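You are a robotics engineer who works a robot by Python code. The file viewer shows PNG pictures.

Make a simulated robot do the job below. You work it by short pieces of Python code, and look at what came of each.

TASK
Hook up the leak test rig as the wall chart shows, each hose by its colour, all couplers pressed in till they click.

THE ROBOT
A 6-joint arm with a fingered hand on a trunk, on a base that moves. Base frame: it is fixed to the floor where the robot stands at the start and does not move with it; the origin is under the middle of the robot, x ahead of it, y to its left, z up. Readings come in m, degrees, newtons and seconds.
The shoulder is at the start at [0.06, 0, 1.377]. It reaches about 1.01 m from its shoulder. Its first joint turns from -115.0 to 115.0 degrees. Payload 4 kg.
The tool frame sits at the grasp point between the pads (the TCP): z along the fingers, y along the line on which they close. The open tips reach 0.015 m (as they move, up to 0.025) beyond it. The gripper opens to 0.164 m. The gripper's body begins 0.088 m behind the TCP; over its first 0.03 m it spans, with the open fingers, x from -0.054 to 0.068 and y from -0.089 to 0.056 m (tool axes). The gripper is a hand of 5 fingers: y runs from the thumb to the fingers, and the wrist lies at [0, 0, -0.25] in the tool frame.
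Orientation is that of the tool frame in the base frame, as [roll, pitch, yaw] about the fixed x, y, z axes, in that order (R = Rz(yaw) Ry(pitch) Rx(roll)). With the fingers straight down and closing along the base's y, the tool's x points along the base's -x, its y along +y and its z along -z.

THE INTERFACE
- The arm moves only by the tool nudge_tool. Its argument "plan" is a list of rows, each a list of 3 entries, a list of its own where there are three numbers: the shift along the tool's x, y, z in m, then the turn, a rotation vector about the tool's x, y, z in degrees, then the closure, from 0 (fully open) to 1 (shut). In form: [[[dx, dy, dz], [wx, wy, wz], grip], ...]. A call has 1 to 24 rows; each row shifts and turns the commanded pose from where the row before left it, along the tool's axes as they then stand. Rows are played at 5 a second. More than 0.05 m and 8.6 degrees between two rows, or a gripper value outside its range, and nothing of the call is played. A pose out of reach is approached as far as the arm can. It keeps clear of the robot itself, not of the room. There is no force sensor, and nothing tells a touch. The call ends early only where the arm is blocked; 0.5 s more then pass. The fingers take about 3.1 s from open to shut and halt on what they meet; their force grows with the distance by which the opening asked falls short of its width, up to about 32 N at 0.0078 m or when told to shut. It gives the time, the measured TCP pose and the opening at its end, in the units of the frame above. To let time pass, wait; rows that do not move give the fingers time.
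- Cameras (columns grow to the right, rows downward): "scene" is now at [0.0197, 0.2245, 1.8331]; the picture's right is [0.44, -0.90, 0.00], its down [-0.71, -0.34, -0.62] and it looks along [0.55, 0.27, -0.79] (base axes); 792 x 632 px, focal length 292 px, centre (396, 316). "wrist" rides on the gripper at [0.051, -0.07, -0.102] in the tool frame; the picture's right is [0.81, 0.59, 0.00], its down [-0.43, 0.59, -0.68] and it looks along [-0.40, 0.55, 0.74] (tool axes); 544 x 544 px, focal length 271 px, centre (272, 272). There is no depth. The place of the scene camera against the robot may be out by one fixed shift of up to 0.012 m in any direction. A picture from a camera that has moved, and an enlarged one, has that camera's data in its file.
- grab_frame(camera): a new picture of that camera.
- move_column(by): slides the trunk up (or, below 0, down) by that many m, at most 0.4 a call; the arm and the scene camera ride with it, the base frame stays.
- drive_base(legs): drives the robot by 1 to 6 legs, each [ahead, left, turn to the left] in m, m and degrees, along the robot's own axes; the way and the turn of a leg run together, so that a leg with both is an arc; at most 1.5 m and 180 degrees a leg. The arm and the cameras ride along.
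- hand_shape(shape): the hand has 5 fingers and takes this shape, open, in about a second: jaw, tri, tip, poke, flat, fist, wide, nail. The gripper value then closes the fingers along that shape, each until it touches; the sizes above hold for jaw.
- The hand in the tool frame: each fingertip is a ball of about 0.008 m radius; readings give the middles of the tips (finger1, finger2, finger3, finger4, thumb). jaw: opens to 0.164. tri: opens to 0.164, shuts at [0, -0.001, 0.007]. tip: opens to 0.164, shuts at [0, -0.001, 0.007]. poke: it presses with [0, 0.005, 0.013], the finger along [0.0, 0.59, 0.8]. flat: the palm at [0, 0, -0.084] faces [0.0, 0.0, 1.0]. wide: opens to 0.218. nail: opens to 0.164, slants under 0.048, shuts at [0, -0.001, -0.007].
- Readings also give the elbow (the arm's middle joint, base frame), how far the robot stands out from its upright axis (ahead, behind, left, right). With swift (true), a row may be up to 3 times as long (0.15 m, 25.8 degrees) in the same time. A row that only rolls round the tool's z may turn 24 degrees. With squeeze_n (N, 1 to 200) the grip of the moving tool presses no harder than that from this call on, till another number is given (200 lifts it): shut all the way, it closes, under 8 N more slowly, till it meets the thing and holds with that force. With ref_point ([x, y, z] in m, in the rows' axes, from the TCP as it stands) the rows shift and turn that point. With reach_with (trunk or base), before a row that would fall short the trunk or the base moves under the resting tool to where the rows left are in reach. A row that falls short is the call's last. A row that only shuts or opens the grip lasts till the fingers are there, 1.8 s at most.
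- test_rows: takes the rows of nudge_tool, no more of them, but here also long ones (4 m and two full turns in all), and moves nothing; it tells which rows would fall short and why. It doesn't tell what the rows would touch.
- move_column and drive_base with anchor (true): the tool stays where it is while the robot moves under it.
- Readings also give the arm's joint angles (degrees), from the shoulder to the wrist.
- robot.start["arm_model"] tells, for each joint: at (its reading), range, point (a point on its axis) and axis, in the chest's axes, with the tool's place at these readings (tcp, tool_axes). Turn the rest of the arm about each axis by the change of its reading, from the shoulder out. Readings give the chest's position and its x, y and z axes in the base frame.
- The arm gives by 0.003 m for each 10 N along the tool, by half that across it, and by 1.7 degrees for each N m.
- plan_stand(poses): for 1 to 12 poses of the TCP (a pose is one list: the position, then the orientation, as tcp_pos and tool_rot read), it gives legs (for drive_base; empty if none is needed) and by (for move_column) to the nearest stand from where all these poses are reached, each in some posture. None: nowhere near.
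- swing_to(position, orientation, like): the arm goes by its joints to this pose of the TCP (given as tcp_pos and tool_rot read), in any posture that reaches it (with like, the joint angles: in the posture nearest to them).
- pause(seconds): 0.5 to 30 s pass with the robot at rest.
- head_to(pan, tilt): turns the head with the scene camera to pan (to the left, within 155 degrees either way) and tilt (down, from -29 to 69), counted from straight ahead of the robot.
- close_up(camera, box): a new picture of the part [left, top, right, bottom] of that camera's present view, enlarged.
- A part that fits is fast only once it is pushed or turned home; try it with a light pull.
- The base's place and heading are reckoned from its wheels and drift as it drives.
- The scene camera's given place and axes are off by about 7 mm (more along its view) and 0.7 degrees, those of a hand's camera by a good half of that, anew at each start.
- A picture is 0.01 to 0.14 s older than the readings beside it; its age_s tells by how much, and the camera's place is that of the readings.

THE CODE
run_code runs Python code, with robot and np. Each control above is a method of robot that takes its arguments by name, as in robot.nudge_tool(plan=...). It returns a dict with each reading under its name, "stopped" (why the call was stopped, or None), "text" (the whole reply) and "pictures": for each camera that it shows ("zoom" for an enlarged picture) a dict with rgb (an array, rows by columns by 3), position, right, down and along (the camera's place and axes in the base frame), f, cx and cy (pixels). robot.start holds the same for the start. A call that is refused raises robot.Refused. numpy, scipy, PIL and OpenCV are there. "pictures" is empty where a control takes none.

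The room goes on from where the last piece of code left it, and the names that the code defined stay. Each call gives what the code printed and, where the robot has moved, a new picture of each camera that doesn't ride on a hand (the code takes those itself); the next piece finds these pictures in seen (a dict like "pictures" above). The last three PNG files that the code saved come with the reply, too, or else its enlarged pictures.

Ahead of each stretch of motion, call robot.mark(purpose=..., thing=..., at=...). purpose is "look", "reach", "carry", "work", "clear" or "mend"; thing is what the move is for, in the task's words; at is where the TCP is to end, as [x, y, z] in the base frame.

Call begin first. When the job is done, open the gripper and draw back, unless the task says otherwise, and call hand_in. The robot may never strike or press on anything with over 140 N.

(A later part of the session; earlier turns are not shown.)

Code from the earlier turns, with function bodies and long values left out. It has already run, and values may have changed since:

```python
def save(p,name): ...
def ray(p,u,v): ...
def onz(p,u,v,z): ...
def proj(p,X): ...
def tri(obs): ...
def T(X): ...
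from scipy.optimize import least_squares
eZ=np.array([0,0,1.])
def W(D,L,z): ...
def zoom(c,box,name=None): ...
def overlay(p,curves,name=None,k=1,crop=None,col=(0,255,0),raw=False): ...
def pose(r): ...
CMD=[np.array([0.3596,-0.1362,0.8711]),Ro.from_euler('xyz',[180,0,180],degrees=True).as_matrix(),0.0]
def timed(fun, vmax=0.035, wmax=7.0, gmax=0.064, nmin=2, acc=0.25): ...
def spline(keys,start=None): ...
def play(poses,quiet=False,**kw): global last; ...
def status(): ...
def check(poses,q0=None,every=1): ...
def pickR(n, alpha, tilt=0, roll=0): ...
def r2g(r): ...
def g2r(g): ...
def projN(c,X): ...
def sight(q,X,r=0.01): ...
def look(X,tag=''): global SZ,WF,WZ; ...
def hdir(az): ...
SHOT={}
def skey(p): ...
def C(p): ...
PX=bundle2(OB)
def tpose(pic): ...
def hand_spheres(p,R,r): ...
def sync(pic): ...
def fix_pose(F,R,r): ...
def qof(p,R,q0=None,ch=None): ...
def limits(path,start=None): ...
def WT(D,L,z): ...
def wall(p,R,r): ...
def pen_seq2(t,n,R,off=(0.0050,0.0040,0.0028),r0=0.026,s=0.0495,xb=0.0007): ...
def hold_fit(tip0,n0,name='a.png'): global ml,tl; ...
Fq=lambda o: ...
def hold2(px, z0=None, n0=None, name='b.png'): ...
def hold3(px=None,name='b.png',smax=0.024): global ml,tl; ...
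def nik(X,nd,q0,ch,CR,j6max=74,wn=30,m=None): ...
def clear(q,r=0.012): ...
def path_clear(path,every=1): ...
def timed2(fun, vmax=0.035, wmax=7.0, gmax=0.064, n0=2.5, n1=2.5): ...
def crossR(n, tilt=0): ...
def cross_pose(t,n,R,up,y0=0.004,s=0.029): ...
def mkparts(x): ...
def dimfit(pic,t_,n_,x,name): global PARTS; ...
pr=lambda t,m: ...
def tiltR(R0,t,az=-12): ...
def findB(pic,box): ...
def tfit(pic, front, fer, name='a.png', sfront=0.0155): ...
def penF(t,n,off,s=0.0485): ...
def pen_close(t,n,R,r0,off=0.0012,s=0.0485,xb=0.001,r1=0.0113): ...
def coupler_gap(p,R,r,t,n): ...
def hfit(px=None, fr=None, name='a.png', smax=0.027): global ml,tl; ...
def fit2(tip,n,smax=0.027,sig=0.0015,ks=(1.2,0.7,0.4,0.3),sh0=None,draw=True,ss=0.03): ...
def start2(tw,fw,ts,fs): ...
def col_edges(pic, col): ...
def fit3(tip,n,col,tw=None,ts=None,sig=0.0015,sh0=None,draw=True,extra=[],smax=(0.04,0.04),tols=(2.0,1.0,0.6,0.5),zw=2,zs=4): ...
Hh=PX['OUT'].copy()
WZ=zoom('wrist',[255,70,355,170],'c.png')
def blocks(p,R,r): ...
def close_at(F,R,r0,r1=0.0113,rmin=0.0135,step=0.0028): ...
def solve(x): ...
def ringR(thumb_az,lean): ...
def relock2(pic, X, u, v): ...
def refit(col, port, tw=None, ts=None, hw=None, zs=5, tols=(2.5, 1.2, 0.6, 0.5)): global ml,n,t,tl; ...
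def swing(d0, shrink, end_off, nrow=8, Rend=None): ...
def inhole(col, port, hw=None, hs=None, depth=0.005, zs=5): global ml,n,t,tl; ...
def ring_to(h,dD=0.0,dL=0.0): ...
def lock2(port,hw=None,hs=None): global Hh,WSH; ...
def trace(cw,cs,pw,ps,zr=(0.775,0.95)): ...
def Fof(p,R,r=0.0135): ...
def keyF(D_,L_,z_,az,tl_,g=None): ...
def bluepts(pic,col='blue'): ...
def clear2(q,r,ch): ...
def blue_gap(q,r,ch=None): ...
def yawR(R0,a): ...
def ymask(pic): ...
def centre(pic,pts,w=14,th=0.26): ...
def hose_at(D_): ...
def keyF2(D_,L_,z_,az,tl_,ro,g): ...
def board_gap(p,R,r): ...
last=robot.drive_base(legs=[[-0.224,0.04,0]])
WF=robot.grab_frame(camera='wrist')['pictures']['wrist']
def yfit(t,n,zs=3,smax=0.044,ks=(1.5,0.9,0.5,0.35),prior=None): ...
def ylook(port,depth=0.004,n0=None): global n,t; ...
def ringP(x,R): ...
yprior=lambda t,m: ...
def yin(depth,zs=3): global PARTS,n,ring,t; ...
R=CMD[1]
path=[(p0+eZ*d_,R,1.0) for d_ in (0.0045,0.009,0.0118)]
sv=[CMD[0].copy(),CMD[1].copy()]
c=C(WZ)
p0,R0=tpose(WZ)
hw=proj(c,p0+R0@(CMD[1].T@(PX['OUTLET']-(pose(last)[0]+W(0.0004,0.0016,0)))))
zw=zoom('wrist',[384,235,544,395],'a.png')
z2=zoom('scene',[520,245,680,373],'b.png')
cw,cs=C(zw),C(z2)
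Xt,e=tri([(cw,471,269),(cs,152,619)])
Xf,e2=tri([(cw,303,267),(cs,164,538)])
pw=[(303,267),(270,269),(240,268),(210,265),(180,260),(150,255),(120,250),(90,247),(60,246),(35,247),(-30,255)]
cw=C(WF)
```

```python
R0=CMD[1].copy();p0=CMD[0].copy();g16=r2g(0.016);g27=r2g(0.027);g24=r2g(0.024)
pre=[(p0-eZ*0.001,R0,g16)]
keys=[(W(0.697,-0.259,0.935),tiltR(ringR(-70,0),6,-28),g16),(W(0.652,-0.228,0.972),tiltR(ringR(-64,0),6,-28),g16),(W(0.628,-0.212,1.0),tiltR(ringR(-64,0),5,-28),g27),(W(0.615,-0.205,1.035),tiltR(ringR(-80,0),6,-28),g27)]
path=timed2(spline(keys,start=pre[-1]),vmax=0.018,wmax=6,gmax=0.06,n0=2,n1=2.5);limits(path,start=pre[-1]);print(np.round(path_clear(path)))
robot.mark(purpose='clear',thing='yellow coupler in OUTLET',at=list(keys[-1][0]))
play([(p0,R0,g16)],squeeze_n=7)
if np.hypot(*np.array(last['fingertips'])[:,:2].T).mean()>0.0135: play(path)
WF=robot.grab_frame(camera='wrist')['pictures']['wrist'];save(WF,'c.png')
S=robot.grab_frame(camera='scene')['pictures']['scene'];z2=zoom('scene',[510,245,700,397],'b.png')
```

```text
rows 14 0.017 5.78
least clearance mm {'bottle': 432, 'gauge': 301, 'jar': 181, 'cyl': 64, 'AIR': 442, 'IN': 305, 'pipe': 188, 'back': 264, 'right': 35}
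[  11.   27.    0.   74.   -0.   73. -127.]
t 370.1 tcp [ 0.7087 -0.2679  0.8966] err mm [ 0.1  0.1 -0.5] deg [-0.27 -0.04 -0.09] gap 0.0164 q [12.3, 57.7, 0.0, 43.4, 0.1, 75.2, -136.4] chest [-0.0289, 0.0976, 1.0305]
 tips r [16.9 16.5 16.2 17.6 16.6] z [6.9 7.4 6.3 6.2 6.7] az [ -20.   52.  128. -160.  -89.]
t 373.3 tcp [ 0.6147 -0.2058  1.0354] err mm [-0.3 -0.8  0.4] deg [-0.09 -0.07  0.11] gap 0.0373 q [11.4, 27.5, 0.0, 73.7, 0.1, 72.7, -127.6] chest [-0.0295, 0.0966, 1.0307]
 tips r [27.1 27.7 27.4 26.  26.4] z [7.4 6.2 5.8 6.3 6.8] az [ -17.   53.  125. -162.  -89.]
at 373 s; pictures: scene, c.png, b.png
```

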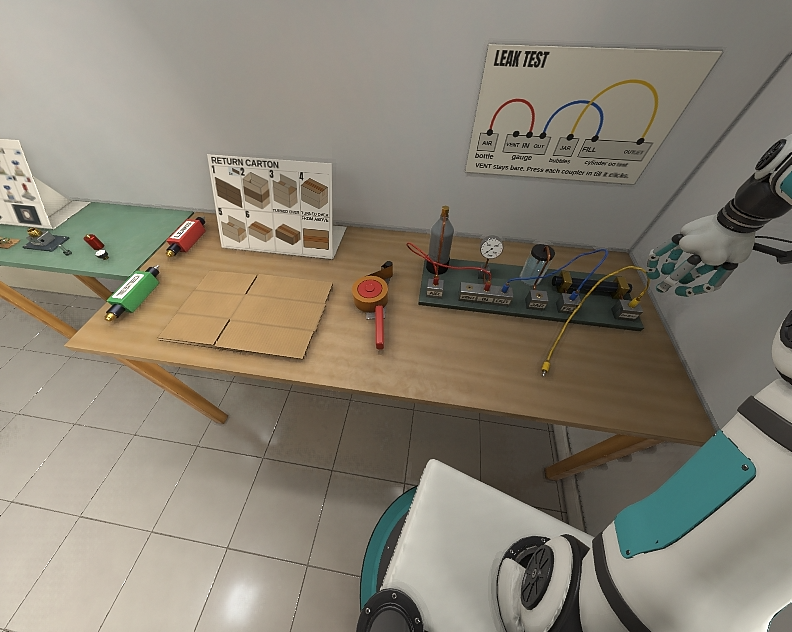

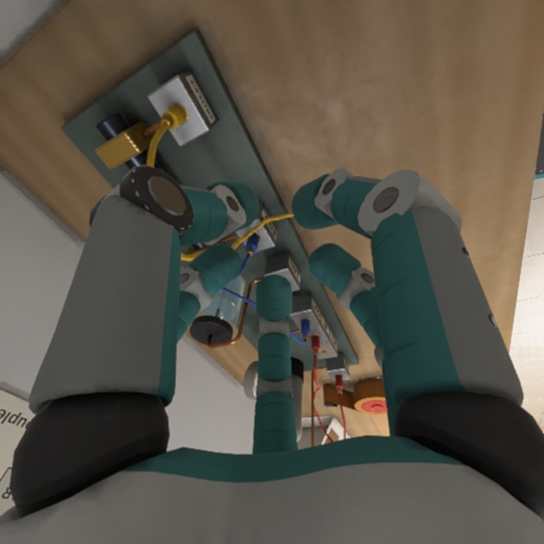

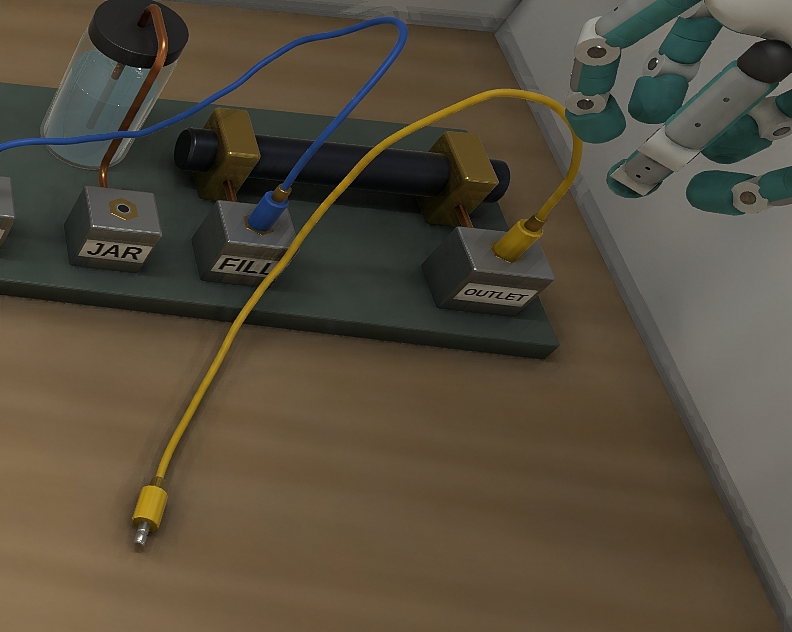

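```python
SHOT.pop(skey(WF),None);zw=zoom('wrist',[165,165,315,315],'a.png');cw=C(zw)
print(proj(cw,PX['FILL']+eZ*0.036),proj(cw,PX['JAR']))
```

```text
[305.14113477 323.98523798] [422.22373206 426.39732179]
at 373 s; pictures: a.png
```

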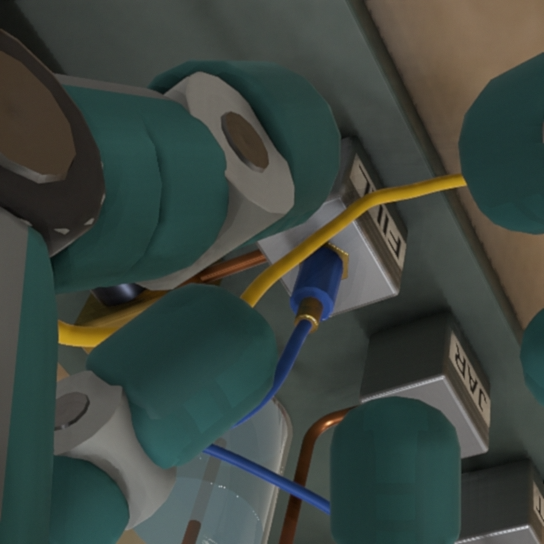

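```python
print(relock2(zw,PX['FILL']+eZ*0.036,308,321));cw,cs=C(zw),C(z2)
pw=[(620,150),(520,172),(465,180),(420,189),(380,196),(360,207),(330,230),(300,253),(270,277),(250,298),(200,325),(130,338),(90,337),(60,332)]
PY=trace(cw,cs,pw,[(196,400),(212,372),(226,345),(238,322),(255,298),(275,270),(298,238),(322,208),(350,178),(385,145),(420,124),(460,106),(500,94)],zr=(0.775,1.0))
print(T(onz(cs,139,547,0.788)),T(onz(cs,161,477,0.788)),[T(onz(cs,*px,0.789)).round(3).tolist() for px in [(168,450),(180,427),(196,400)]])
```

```text
[-1.  1. -0.]
(196, 400) [ 0.6012 -0.0778  0.777 ] 8.2
(212, 372) [ 0.6164 -0.0851  0.7905] 0.9
(226, 345) [ 0.6339 -0.0935  0.7995] 1.1
(238, 322) [ 0.6487 -0.1006  0.8075] 0.5
(255, 298) [ 0.6628 -0.1097  0.818 ] 0.6
(275, 270) [ 0.6786 -0.1199  0.831 ] 0.7
(298, 238) [ 0.6907 -0.1273  0.852 ] 0.9
(322, 208) [ 0.6991 -0.1337  0.874 ] 0.6
(350, 178) [ 0.7049 -0.1405  0.898 ] 0.6
(385, 145) [ 0.7112 -0.15    0.9235] 0.7
(420, 124) [ 0.7135 -0.1616  0.9415] 0.9
(460, 106) [ 0.7132 -0.175   0.959 ] 0.4
(500, 94) [ 0.7103 -0.1883  0.9735] 0.7
[ 0.4769 -0.0184  0.788 ] [ 0.5294 -0.0395  0.788 ] [[0.55, -0.047, 0.789], [0.569, -0.057, 0.789], [0.593, -0.071, 0.789]]
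at 373 s; pictures: none, as the robot has not moved
```

```python
S=robot.grab_frame(camera='scene')['pictures']['scene'];save(S,'a.png')
WF=robot.grab_frame(camera='wrist')['pictures']['wrist'];save(WF,'c.png')
u,v=proj(C(S),W(0.64,-0.10,0.82));print(u,v)
Z=zoom('scene',[u-100,v-80,u+100,v+80],'b.png')
status()
```

```text
569.4991257891338 322.2853931057568
t 373.3 tcp [ 0.6147 -0.2058  1.0354] err mm [-0.3 -0.8  0.4] deg [-0.09 -0.07  0.11] gap 0.0373 q [11.4, 27.5, 0.0, 73.7, 0.1, 72.7, -127.6] chest [-0.0295, 0.0966, 1.0307]
 tips r [27.1 27.7 27.4 26.  26.4] z [7.4 6.2 5.8 6.3 6.8] az [ -17.   53.  125. -162.  -89.]
at 373 s; pictures: a.png, c.png, b.png
```

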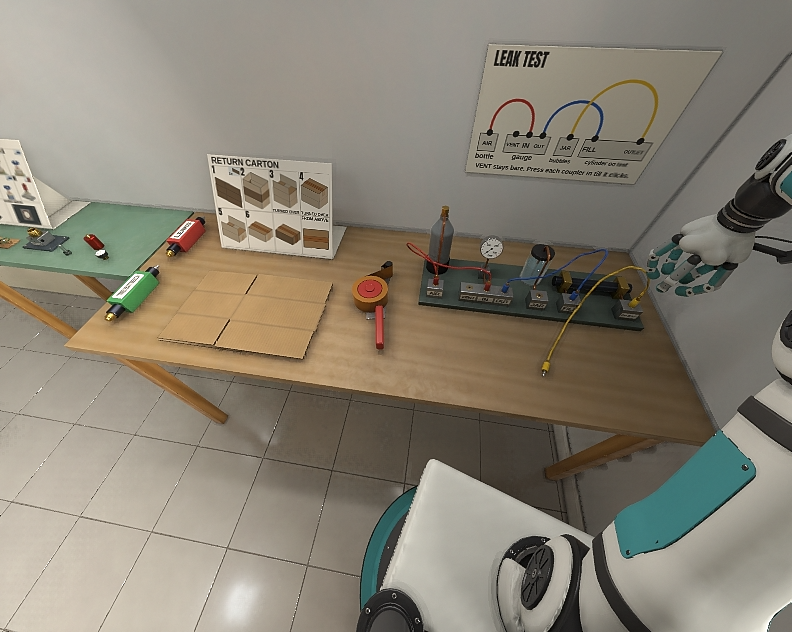

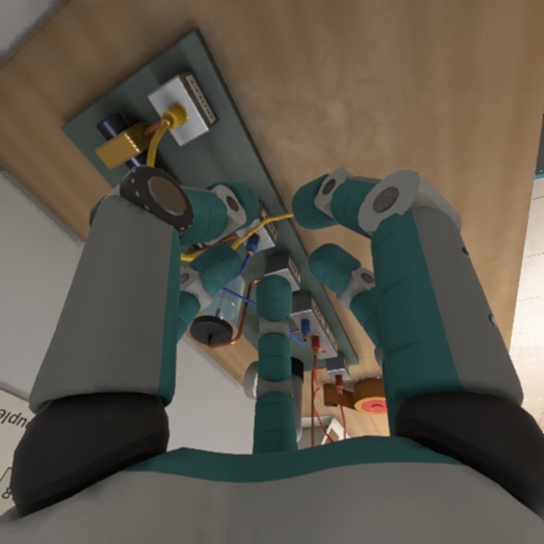

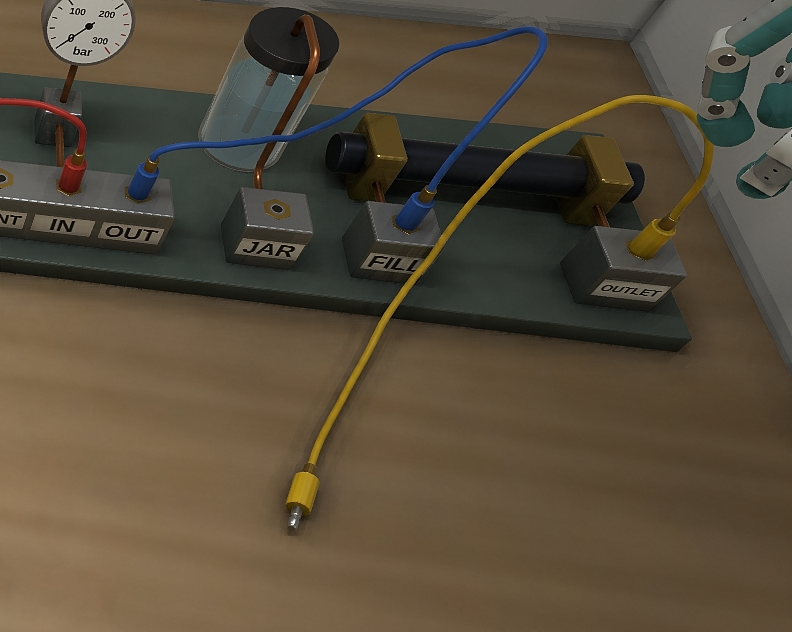

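```python
YH=np.array([(0.710,-0.271,0.885),(0.711,-0.268,0.93),(0.712,-0.245,0.97),(0.713,-0.2,0.98),(0.712,-0.168,0.955),(0.711,-0.150,0.924),(0.705,-0.1405,0.898),(0.699,-0.134,0.874),(0.691,-0.127,0.852),(0.679,-0.120,0.831),(0.663,-0.110,0.818),(0.649,-0.1006,0.8075),(0.634,-0.0935,0.7995),(0.616,-0.085,0.7905),(0.593,-0.071,0.783),(0.569,-0.057,0.783),(0.529,-0.0395,0.787)])
YP=np.vstack([W(*a)+(W(*b)-W(*a))*np.linspace(0,1,12,endpoint=False)[:,None] for a,b in zip(YH[:-1],YH[1:])])
def ygap(p,R,r,P=None):
    P=YP if P is None else P
    S=hand_spheres(p,R,r);d=np.linalg.norm(S[:,None,:3]-P[None],axis=2)-S[:,3:4]-0.00233;i,j=np.unravel_index(d.argmin(),d.shape);return round(d.min()*1000,1),int(i//15)
for (D_,L_,z_) in [(0.636,-0.0945,0.790),(0.643,-0.098,0.793),(0.649,-0.1006,0.797)]:
  for az in (153,):
    for tl in (5,12,18,25):
        R=pickR(hdir(az),-90,tl);F=W(D_,L_,z_);p=fix_pose(F,R,0.023);q=qof(p,R,q0=np.array([20,27,0,73,0,72,-10.]))
        p2=fix_pose(F,R,0.0142)
        print((D_,L_,z_),az,tl,np.round(q),'FILL',blocks(p,R,0.023)['FILLb'],'JAR',blocks(p,R,0.023)['JARb'],'board',board_gap(p,R,0.023),'wall',wall(p,R,0.023),'blue',blue_gap(q,0.023),'y',ygap(p,R,0.023),ygap(p2,R,0.0142),'sight',round(sight(q,W(0.53,-0.04,0.79))*1000),round(sight(q,F)*1000))
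im=overlay(Z,[YP],None,1,None,col=(255,0,255));im.save('b.png')
```

```text
(0.636, -0.0945, 0.79) 153 5 [ 1. 42.  0. 85.  1. 57.  9.] FILL 5.6 JAR 28.4 board 6.1 wall (np.float64(341.2), np.float64(1.7)) blue 32 y (np.float64(-2.4), 4) (np.float64(-8.5), 4) sight 54 -2
(0.636, -0.0945, 0.79) 153 12 [ 2. 47.  0. 77.  2. 67.  8.] FILL -0.4 JAR 29.3 board 4.0 wall (np.float64(313.3), np.float64(1.7)) blue 21 y (np.float64(2.1), 4) (np.float64(-5.7), 4) sight 51 -2
(0.636, -0.0945, 0.79) 153 18 [ 2. 52.  0. 69.  3. 76.  8.] FILL -5.1 JAR 30.3 board 2.4 wall (np.float64(289.6), np.float64(1.7)) blue 8 y (np.float64(5.1), 1) (np.float64(-3.6), 4) sight 48 -3
out of reach 14.833656653531055 [ 2. 54.  0. 66.  4. 81.  7.]
(0.636, -0.0945, 0.79) 153 25 [ 2. 54.  0. 66.  4. 81.  7.] FILL -11.1 JAR 29.4 board -0.7 wall (np.float64(262.9), np.float64(1.7)) blue 4 y (np.float64(0.3), 5) (np.float64(-5.5), 5) sight 47 -1
(0.643, -0.098, 0.793) 153 5 [ 1. 43.  0. 83.  1. 58.  9.] FILL -1.8 JAR 30.1 board 3.9 wall (np.float64(334.2), np.float64(4.7)) blue 24 y (np.float64(-1.8), 4) (np.float64(-8.6), 4) sight 54 -2
(0.643, -0.098, 0.793) 153 12 [ 2. 48.  0. 75.  2. 69.  8.] FILL -7.4 JAR 31.8 board 1.7 wall (np.float64(306.3), np.float64(4.7)) blue 14 y (np.float64(2.8), 4) (np.float64(-6.1), 4) sight 51 -2
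(0.643, -0.098, 0.793) 153 18 [ 2. 53.  0. 67.  3. 78.  8.] FILL -9.8 JAR 29.9 board -0.2 wall (np.float64(282.6), np.float64(4.7)) blue 2 y (np.float64(5.4), 1) (np.float64(-4.1), 4) sight 47 -3
out of reach 18.344335868725313 [ 2. 55.  0. 65.  4. 81.  7.]
(0.643, -0.098, 0.793) 153 25 [ 2. 55.  0. 65.  4. 81.  7.] FILL -12.2 JAR 24.7 board -2.5 wall (np.float64(255.9), np.float64(4.7)) blue 1 y (np.float64(-5.1), 5) (np.float64(-9.6), 5) sight 47 -1
(0.649, -0.1006, 0.797) 153 5 [ 1. 44.  0. 82.  1. 59.  9.] FILL -6.4 JAR 32.3 board 4.1 wall (np.float64(328.2), np.float64(8.7)) blue 18 y (np.float64(0.3), 4) (np.float64(-7.7), 4) sight 53 -2
(0.649, -0.1006, 0.797) 153 12 [ 2. 49.  0. 73.  2. 70.  8.] FILL -8.5 JAR 29.3 board 2.9 wall (np.float64(300.3), np.float64(8.7)) blue 8 y (np.float64(4.7), 4) (np.float64(-5.2), 4) sight 50 -3
(0.649, -0.1006, 0.797) 153 18 [ 2. 54.  0. 65.  3. 79.  8.] FILL -11.4 JAR 25.1 board 1.4 wall (np.float64(276.6), np.float64(8.7)) blue -3 y (np.float64(1.6), 5) (np.float64(-5.1), 5) sight 47 -3
out of reach 21.602079739278455 [ 2. 55.  0. 64.  4. 81.  7.]
(0.649, -0.1006, 0.797) 153 25 [ 2. 55.  0. 64.  4. 81.  7.] FILL -14.8 JAR 20.4 board -0.3 wall (np.float64(249.9), np.float64(8.7)) blue -1 y (np.float64(-9.1), 5) (np.float64(-11.9), 5) sight 47 0
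at 373 s; pictures: b.png
```

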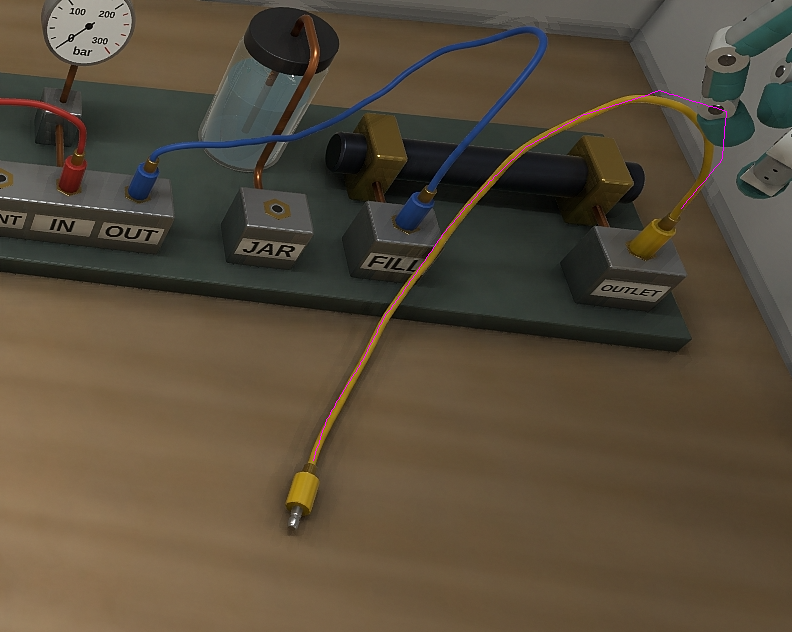

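```python
for (D_,L_,z_) in [(0.628,-0.0905,0.7893),(0.631,-0.092,0.7895)]:
  for az in (150,154):
    for tl,ro in ((13,0),(17,0),(15,6),(15,-6)):
        R=pickR(hdir(az),-90,tl,ro);F=W(D_,L_,z_);p=fix_pose(F,R,0.023);q=qof(p,R,q0=np.array([20,27,0,73,0,72,-10.]))
        p2=fix_pose(F,R,0.0142)
        print((D_,L_,z_),az,tl,ro,np.round(q),'FILL',blocks(p,R,0.023)['FILLb'],'board',board_gap(p,R,0.023),'tab',wall(p,R,0.023)[1],'blue',blue_gap(q,0.023),'y',ygap(p,R,0.023),ygap(p2,R,0.0142))
Rth=pickR(hdir(153),-90,16);Fth=W(0.628,-0.0905,0.7893);pth=fix_pose(Fth,Rth,0.023)
ppre=pth-Rth[:,2]*0.036
k1=(W(0.595,-0.125,0.975),pickR(hdir(205),-90,7),r2g(0.025))
k2=(pth-Rth[:,2]*0.085+W(-0.018,0.006,0),pickR(hdir(158),-90,14),r2g(0.023))
path=timed(spline([k1,k2,(ppre,Rth,r2g(0.023))]),vmax=0.03,wmax=7.5)
limits(path);q=check(path,every=3);path_clear(path)
qq=np.array(last['joint angles'])
for p,R,g in path:
    qq=qof(p,R,qq);print(ygap(p,R,g2r(g))[0],blue_gap(qq,g2r(g)),min(blocks(p,R,g2r(g)).values()),end=' | ')
```

```text
(0.628, -0.0905, 0.7893) 150 13 0 [ 2. 47.  0. 79.  3. 68. 11.] FILL 5.7 board 8.5 tab 1.0 blue 27 y (np.float64(3.8), 1) (np.float64(-3.6), 4)
(0.628, -0.0905, 0.7893) 150 17 0 [ 2. 50.  0. 74.  4. 73. 10.] FILL 1.7 board 6.8 tab 1.0 blue 19 y (np.float64(3.8), 1) (np.float64(-2.1), 4)
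(0.628, -0.0905, 0.7893) 150 15 6 [-0. 49.  0. 74. -2. 72. 16.] FILL 3.6 board 5.3 tab -0.3 blue 20 y (np.float64(4.0), 2) (np.float64(-2.8), 4)
(0.628, -0.0905, 0.7893) 150 15 -6 [ 4. 47.  0. 78.  9. 69.  5.] FILL 4.9 board 10.0 tab -0.5 blue 24 y (np.float64(3.2), 1) (np.float64(-3.0), 4)
(0.628, -0.0905, 0.7893) 154 13 0 [ 1. 47.  0. 78.  2. 68.  7.] FILL 8.1 board 9.1 tab 1.0 blue 26 y (np.float64(3.7), 1) (np.float64(-3.5), 4)
(0.628, -0.0905, 0.7893) 154 17 0 [ 2. 50.  0. 73.  2. 74.  7.] FILL 3.7 board 7.4 tab 1.0 blue 18 y (np.float64(3.7), 1) (np.float64(-2.0), 4)
(0.628, -0.0905, 0.7893) 154 15 6 [-1. 49.  0. 75. -3. 72. 13.] FILL 6.9 board 6.0 tab -0.3 blue 20 y (np.float64(4.2), 1) (np.float64(-2.8), 4)
(0.628, -0.0905, 0.7893) 154 15 -6 [ 4. 48.  0. 77.  8. 70.  2.] FILL 6.1 board 10.5 tab -0.5 blue 25 y (np.float64(3.1), 1) (np.float64(-2.7), 4)
(0.631, -0.092, 0.7895) 150 13 0 [ 2. 47.  0. 78.  3. 68. 11.] FILL 2.4 board 6.6 tab 1.2 blue 24 y (np.float64(3.7), 4) (np.float64(-4.3), 4)
(0.631, -0.092, 0.7895) 150 17 0 [ 2. 50.  0. 73.  4. 74. 10.] FILL -1.0 board 4.8 tab 1.2 blue 16 y (np.float64(4.3), 1) (np.float64(-2.8), 4)
(0.631, -0.092, 0.7895) 150 15 6 [-0. 50.  0. 73. -2. 73. 16.] FILL 0.9 board 3.2 tab -0.1 blue 17 y (np.float64(4.5), 2) (np.float64(-3.3), 4)
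(0.631, -0.092, 0.7895) 150 15 -6 [ 4. 48.  0. 77.  9. 70.  5.] FILL 1.6 board 8.2 tab -0.3 blue 21 y (np.float64(3.6), 1) (np.float64(-3.6), 4)
(0.631, -0.092, 0.7895) 154 13 0 [ 1. 47.  0. 77.  2. 68.  7.] FILL 4.8 board 7.1 tab 1.2 blue 23 y (np.float64(3.9), 4) (np.float64(-4.2), 4)
(0.631, -0.092, 0.7895) 154 17 0 [ 2. 50.  0. 72.  2. 74.  7.] FILL 0.8 board 5.3 tab 1.2 blue 15 y (np.float64(4.2), 1) (np.float64(-2.8), 4)
(0.631, -0.092, 0.7895) 154 15 6 [-1. 49.  0. 74. -3. 73. 13.] FILL 4.2 board 3.9 tab -0.1 blue 17 y (np.float64(4.7), 2) (np.float64(-3.4), 4)
(0.631, -0.092, 0.7895) 154 15 -6 [ 4. 48.  0. 76.  8. 70.  2.] FILL 2.8 board 8.7 tab -0.3 blue 22 y (np.float64(3.5), 1) (np.float64(-3.4), 4)
rows 21 0.027 7.29
0 [ 0.614  -0.203   1.0346] [  11.   27.   74.   -0.   73. -125.] 0.0 0.77
3 [ 0.6035 -0.18    1.0258] [   8.   26.   78.   -3.   72. -104.] 0.0 0.77
6 [ 0.5955 -0.1557  1.009 ] [  6.  25.  81.  -5.  73. -79.] 0.0 0.78
9 [ 0.5933 -0.1347  0.9875] [  4.  27.  81.  -5.  75. -55.] 0.0 0.79
12 [ 0.5988 -0.115   0.9601] [  2.  31.  79.  -4.  77. -32.] 0.0 0.8
15 [ 0.6098 -0.0951  0.9185] [  1.  37.  76.  -2.  78. -10.] 0.0 0.81
18 [ 0.6195 -0.0881  0.8583] [ 2. 45. 73.  2. 77.  6.] 0.0 0.82
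20 [ 0.6223 -0.0885  0.8358] [ 2. 48. 71.  3. 77.  8.] 0.0 0.82
least clearance mm {'bottle': 323, 'gauge': 185, 'jar': 113, 'cyl': 80, 'AIR': 299, 'IN': 162, 'pipe': 100, 'back': 297, 'right': 108}
75.5 123 190.5 | 76.2 121 190.5 | 77.5 117 186.8 | 79.1 113 182.3 | 81.0 109 177.2 | 83.5 105 171.6 | 86.5 101 165.6 | 85.5 97 159.3 | 82.2 92 152.6 | 78.3 88 145.6 | 73.3 82 138.3 | 67.0 76 130.2 | 59.9 69 119.8 | 54.2 63 107.9 | 49.6 59 94.9 | 45.9 55 80.0 | 42.2 53 62.8 | 39.6 40 45.5 | 32.1 28 23.9 | 17.8 21 10.0 | 13.2 19 5.5 |
at 373 s; pictures: none, as the robot has not moved
```

```python
Rth=pickR(hdir(153),-90,14.5);pth=fix_pose(Fth,Rth,0.023)
ppre=pth+W(-0.002,0.001,0.032)
k2=(pth+W(-0.010,-0.002,0.085),pickR(hdir(158),-90,13),r2g(0.023))
path=timed(spline([k1,k2,(ppre,Rth,r2g(0.023))]),vmax=0.03,wmax=7.5)
ok=limits(path)
qq=np.array(last['joint angles'])
for p,R,g in path[-6:]:
    qq=qof(p,R,qq);print(ygap(p,R,g2r(g))[0],blue_gap(qq,g2r(g)),min(blocks(p,R,g2r(g)).values()),end=' | ')
print()
if ok:
    robot.mark(purpose='reach',thing='yellow hose, free end',at=[float(x) for x in pth])
    play(path)
    look(Fth+eZ*0.01)
    S=robot.grab_frame(camera='scene')['pictures']['scene'];u,v=proj(C(S),W(0.62,-0.085,0.81));SZ=zoom('scene',[u-50,v-40,u+50,v+40],'b.png')
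    overlay(WZ,[YP[9*12:]],None,1,None,col=(255,0,255)).save('a.png')
    overlay(WF,[YP[5*12:]],None,2,None,col=(255,0,255)).save('c.png')
    save(SZ,'b.png')
```

```text
rows 21 0.028 7.36
55.0 65 84.3 | 54.0 62 69.2 | 52.9 50 53.8 | 36.1 40 32.5 | 20.6 34 18.6 | 15.9 32 14.4 | 
t 377.7 tcp [ 0.6109 -0.0843  0.8299] err mm [-0.2 -1.5 -2.8] deg [0.3  0.21 0.  ] gap 0.0303 q [1.9, 44.7, 0.0, 77.2, 2.7, 72.6, 7.9] chest [-0.0291, 0.097, 1.0307]
 tips r [22.8 22.2 22.2 23.  23.3] z [6.6 7.3 5.8 5.1 6.8] az [ -19.   54.  128. -162.  -90.]
at 378 s; pictures: scene, a.png, c.png, b.png
```

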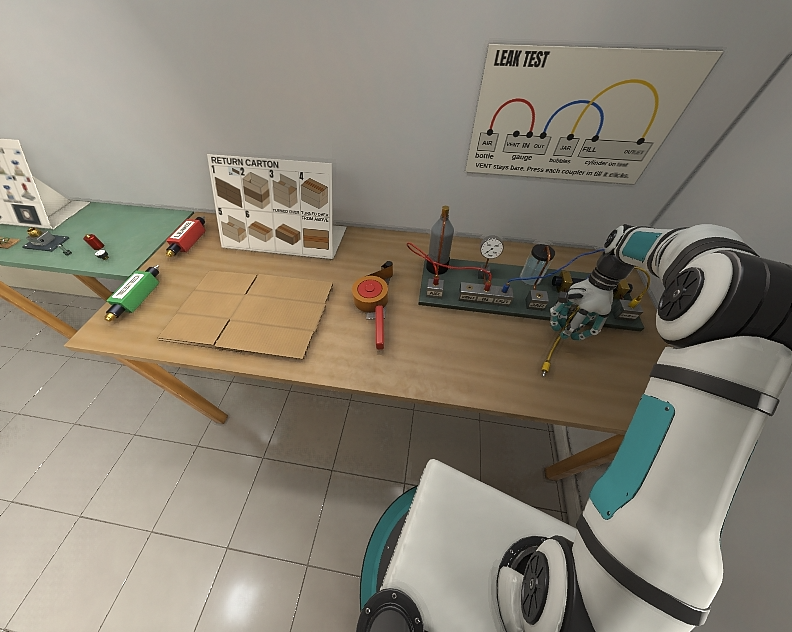

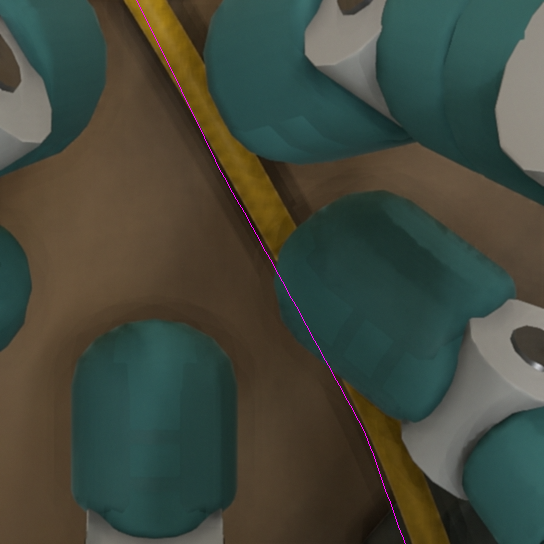

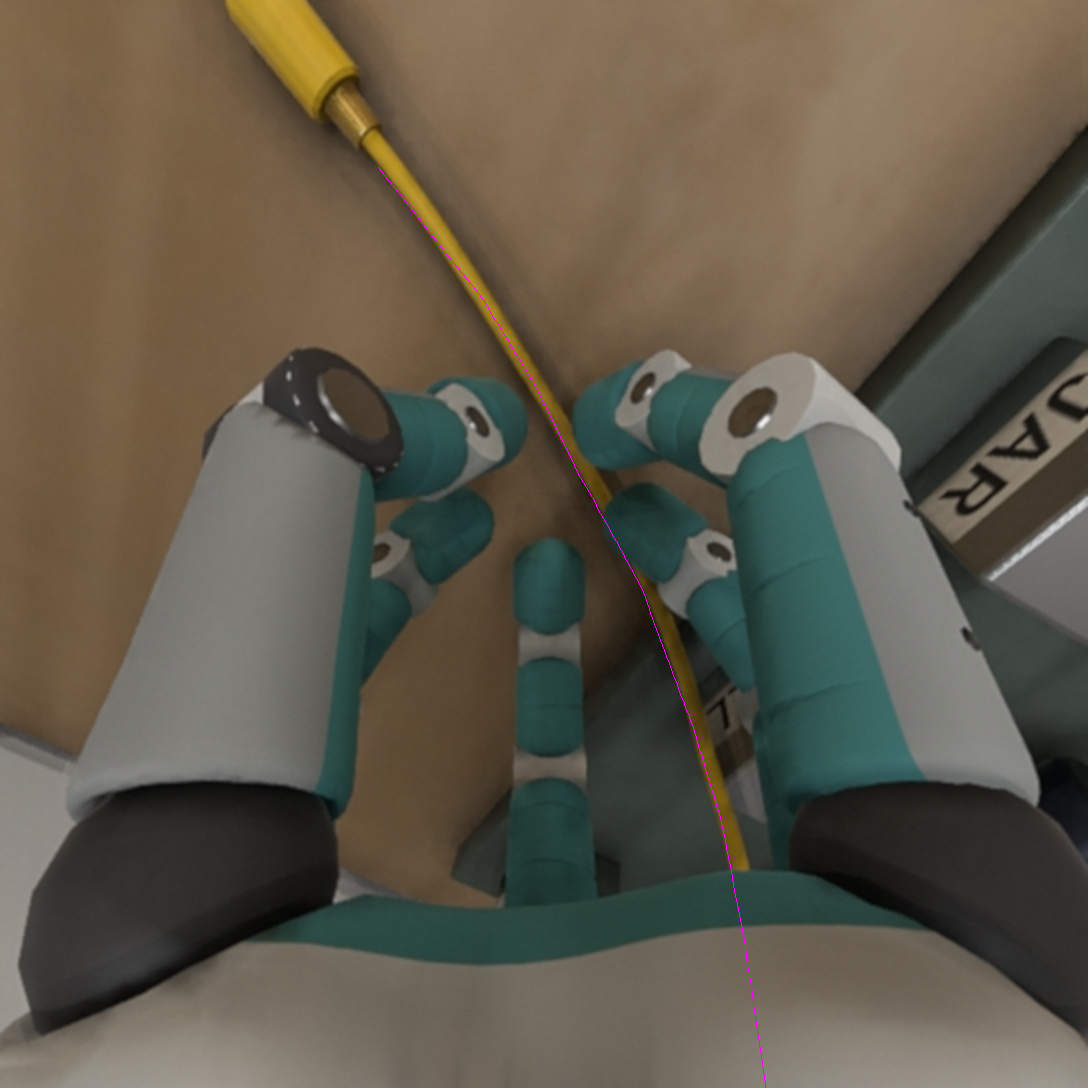

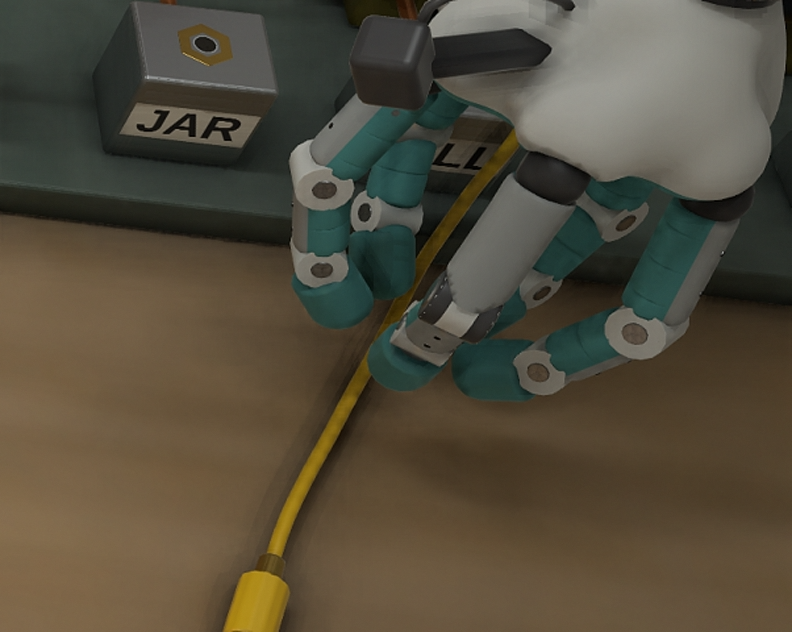

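```python
pw=np.array([(378,143),(420,205),(470,275),(520,350),(560,420),(600,490),(660,610),(690,690),(715,775),(738,860)])/2
cw_=centre(WF,pw,w=6);print(np.round(cw_,1))
ps=np.array([(316,455),(325,430),(338,405),(352,378),(366,352),(380,326),(395,302),(412,280),(428,258)])
cs_=centre(Z,ps,w=10);print(np.round(cs_,1))
Xs_=trace(C(WF),C(Z),cw_[:,:2],cs_[:,:2])
pW,RW=tpose(WF);print('cam-based tcp',T(pW),'reading',T(pose(last)[0]),'cmd',T(CMD[0]))
print('ferrule end',T(tri([(C(WF),370/2,135/2),(C(Z),312,466)])[0]))
```

```text
[[188.4  71.9  10.5]
 [210.3 102.3  10.6]
 [234.3 138.   10.3]
 [258.6 175.8   8.8]
 [279.6 210.2   9.5]
 [299.4 245.3  10.7]
 [328.7 305.6   8.4]
 [345.  345.    7.3]
 [357.6 387.5   9.4]
 [369.  430.    8.3]]
[[314.7 454.5   9.7]
 [325.5 430.2   9.9]
 [339.  405.5   9.4]
 [353.4 378.7   9.3]
 [367.7 352.9   9. ]
 [380.8 326.5   9.1]
 [396.2 302.9   8.4]
 [412.  280.    9.7]
 [429.2 258.9   9.1]]
[314.72980199 454.54272872] [ 0.5453 -0.0483  0.775 ] 1.9
[325.50342327 430.22150624] [ 0.5665 -0.0588  0.775 ] 1.1
[338.97624568 405.5068968 ] [ 0.5889 -0.0716  0.775 ] 1.7
[353.37049975 378.7240376 ] [ 0.614  -0.0858  0.775 ] 0.6
[367.67289509 352.90078966] [ 0.6344 -0.0968  0.781 ] 0.2
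[380.82177963 326.47663219] [ 0.6471 -0.1011  0.7975] 0.3
[396.2313578  302.85659673] [ 0.6647 -0.1117  0.805 ] 0.3
[411.96 279.97] [ 0.6809 -0.122   0.8135] 0.1
[429.17266732 258.85284896] [ 0.693  -0.1311  0.825 ] 0.2
cam-based tcp [ 0.6109 -0.0834  0.8308] reading [ 0.6109 -0.0843  0.8299] cmd [ 0.6111 -0.0828  0.8327]
ferrule end [ 0.528  -0.037   0.7879]
at 378 s; pictures: none, as the robot has not moved
```

```python
cw=C(WF)
def lat(x):
    U=projN(cw,YP[8*12:]+hdir(63)*x[0]/1000);out=[]
    for P in cw_[[1,2,3,4,7,8,9],:2]:
        d=np.linalg.norm(U-P,axis=1);i=min(d.argmin(),len(U)-2);e=U[i+1]-U[i];e/=np.linalg.norm(e);out.append(e[0]*(P-U[i])[1]-e[1]*(P-U[i])[0])
    return np.array(out)
s=least_squares(lat,[0.5],diff_step=0.05);print(s.x,np.round(s.fun,1))
YP2=YP+hdir(63)*s.x[0]/1000
i=np.linalg.norm(YP2[:,:2]-Fth[:2],axis=1).argmin();print('hose over F',T(YP2[i]))
sync(WF)
Fth2=np.r_[YP2[i][:2],0.7897];pth=fix_pose(Fth2,Rth,0.023)
print(blocks(pth,Rth,0.023),board_gap(pth,Rth,0.023),wall(pth,Rth,0.023),ygap(pth,Rth,0.023,YP2))
path=timed(spline([(pth,Rth,r2g(0.023))]),vmax=0.011)
if limits(path):
    play(path)
    look(Fth2+eZ*0.006)
    save(WF,'c.png')
    pW,RW=tpose(WZ);print('F now',T(Fof(pW,RW,0.023)))
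```

```text
[1.72346391] [ 1.7 -1.4 -1.9  0.1  2.   0.5 -1. ]
hose over F [ 0.6288 -0.0891  0.7965]
sync shift mm [-0.2 -0.6 -1.9] cam-vs-reading [-0.   0.9  0.9] [ 0.14  0.31 -0.19]
{'man': 92.2, 'JARb': 26.6, 'FILLb': 6.5, 'OUTLb': 111.6, 'AIRb': 280.1} 8.0 (np.float64(310.6), np.float64(1.4)) (np.float64(3.4), 1)
rows 6 0.008 0.11
t 379.2 tcp [ 0.616  -0.081   0.8031] err mm [2.1 1.4 2. ] deg [-0.1  -0.04 -0.14] gap 0.0303 q [1.5, 47.3, 0.0, 76.9, 2.5, 69.9, 7.9] chest [-0.029, 0.097, 1.0307]
 tips r [22.8 22.2 22.2 23.  23.3] z [6.6 7.3 5.8 5.1 6.8] az [ -19.   54.  128. -162.  -90.]
F now [ 0.6301 -0.0873  0.791 ]
at 379 s; pictures: scene, a.png, b.png, c.png
```

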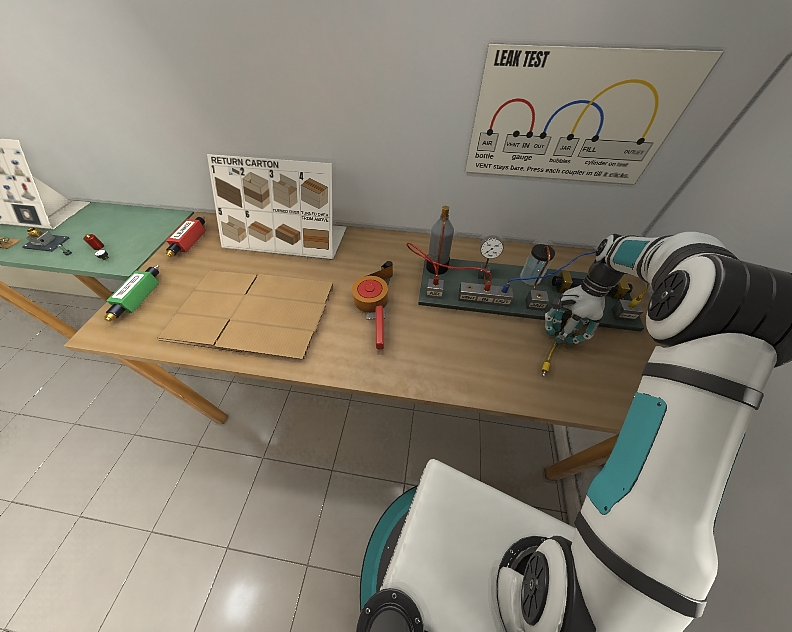

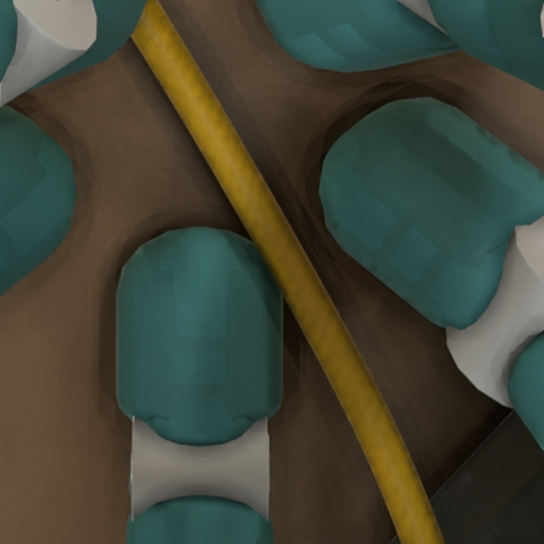

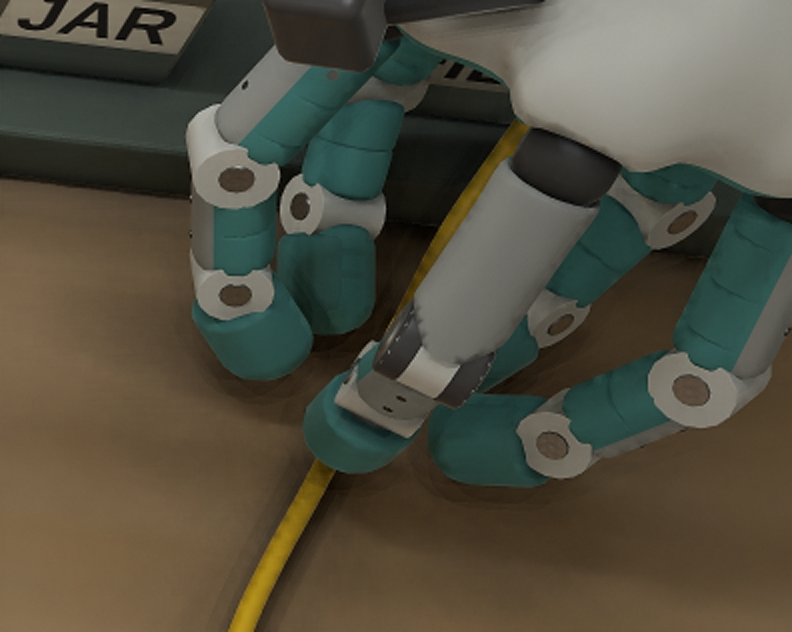

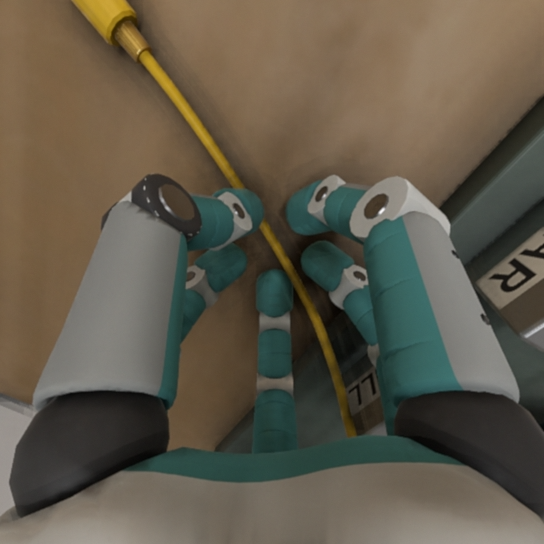

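```python
overlay(WZ,[YP2[9*12:]],None,2,None,col=(255,0,255)).save('a.png')
overlay(SZ,[YP[9*12:]],None,1,None,col=(255,0,255)).save('b.png')
pw=[(160,35),(195,95),(230,160),(262,220),(300,290),(335,355),(370,420),(395,475),(412,520)]
cz=centre(WZ,pw,w=34);print(np.round(cz,1))
c=C(WZ);pW,RW=tpose(WZ);Fn=Fof(pW,RW,0.023)
for u,v,w in cz:
    r_=ray(c,u,v)
    # meet the vertical plane of the model hose
    A=YP2[12*12];e=hdir(63);s_=((A-c['position'])@e)/(r_@e);X=c['position']+r_*s_
    dz=c['f']*0.00466/w;Xw=c['position']+r_*dz/(r_@c['along'])
    print(T(X),'tool',np.round(RW.T@(X-Fn)*1000,1),'| by width',T(Xw))
```

```text
[[155.5  37.6  41.4]
 [191.6  96.9  41.1]
 [228.7 160.7  40.9]
 [261.  220.5  43.8]
 [301.6 289.1  39. ]
 [336.7 354.1  38.9]
 [370.8 419.6  39.3]
 [395.3 474.9  39.5]
 [412.5 519.8  42. ]]
[ 0.6042 -0.0764  0.7826] tool [ -1.9 -25.   15.2] | by width [ 0.604  -0.0741  0.7878]
[ 0.6113 -0.08    0.7843] tool [ -1.9 -17.8  11.5] | by width [ 0.6108 -0.0774  0.7897]
[ 0.6188 -0.0838  0.7866] tool [ -2.  -10.2   7.2] | by width [ 0.618  -0.081   0.7922]
[ 0.6255 -0.0873  0.7895] tool [-2.  -3.6  2.5] | by width [ 0.6228 -0.0798  0.8031]
[ 0.6339 -0.0915  0.7919] tool [-2.   4.9 -2.2] | by width [ 0.6337 -0.0911  0.7927]
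[ 0.6413 -0.0953  0.7951] tool [-2.1 12.2 -7.3] | by width [ 0.6411 -0.0949  0.7957]
[ 0.6486 -0.099   0.7986] tool [ -2.1  19.2 -12.7] | by width [ 0.6479 -0.0978  0.8003]
[ 0.6538 -0.1016  0.8026] tool [ -2.1  23.9 -18.1] | by width [ 0.6532 -0.1008  0.8037]
[ 0.6574 -0.1035  0.8064] tool [ -2.1  26.8 -22.8] | by width [ 0.654  -0.0986  0.8127]
at 379 s; pictures: a.png, b.png
```

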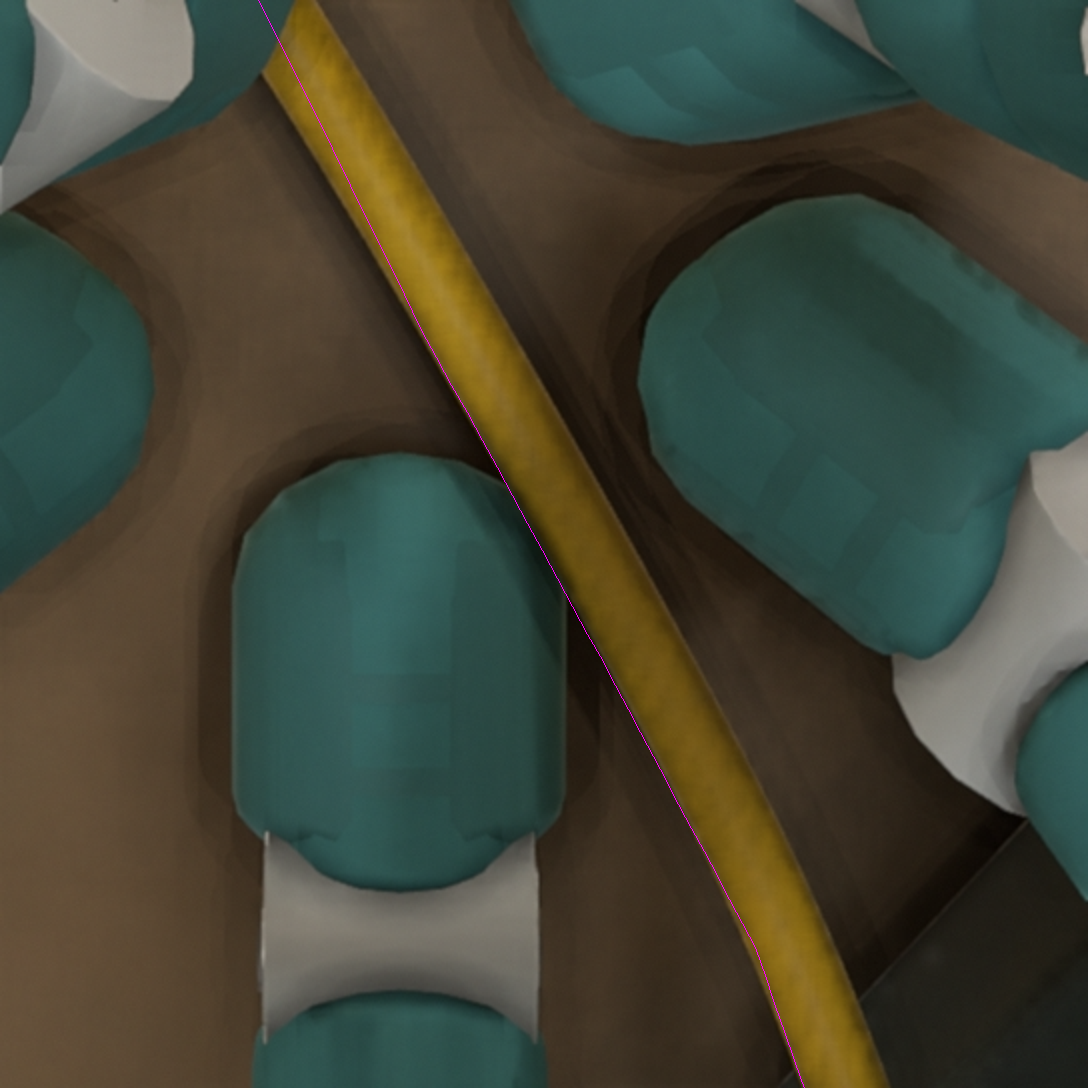

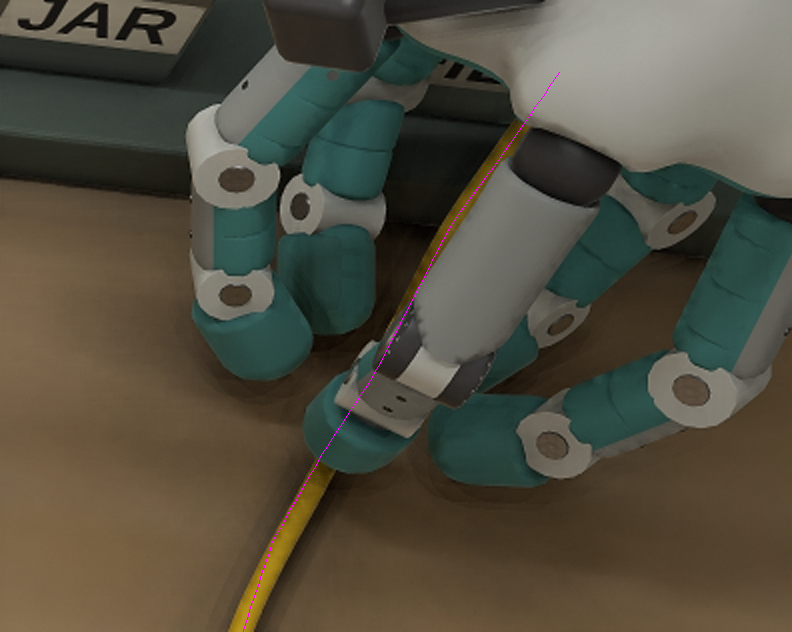

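```python
WZa=zoom('wrist',[120,30,260,170+20],'a.png')
WZb=zoom('wrist',[290,310,400,440],'b.png')
print(np.asarray(WZa['rgb']).shape,np.asarray(WZb['rgb']).shape)
```

```text
(544, 544, 3) (544, 544, 3)
at 379 s; pictures: a.png, b.png
```

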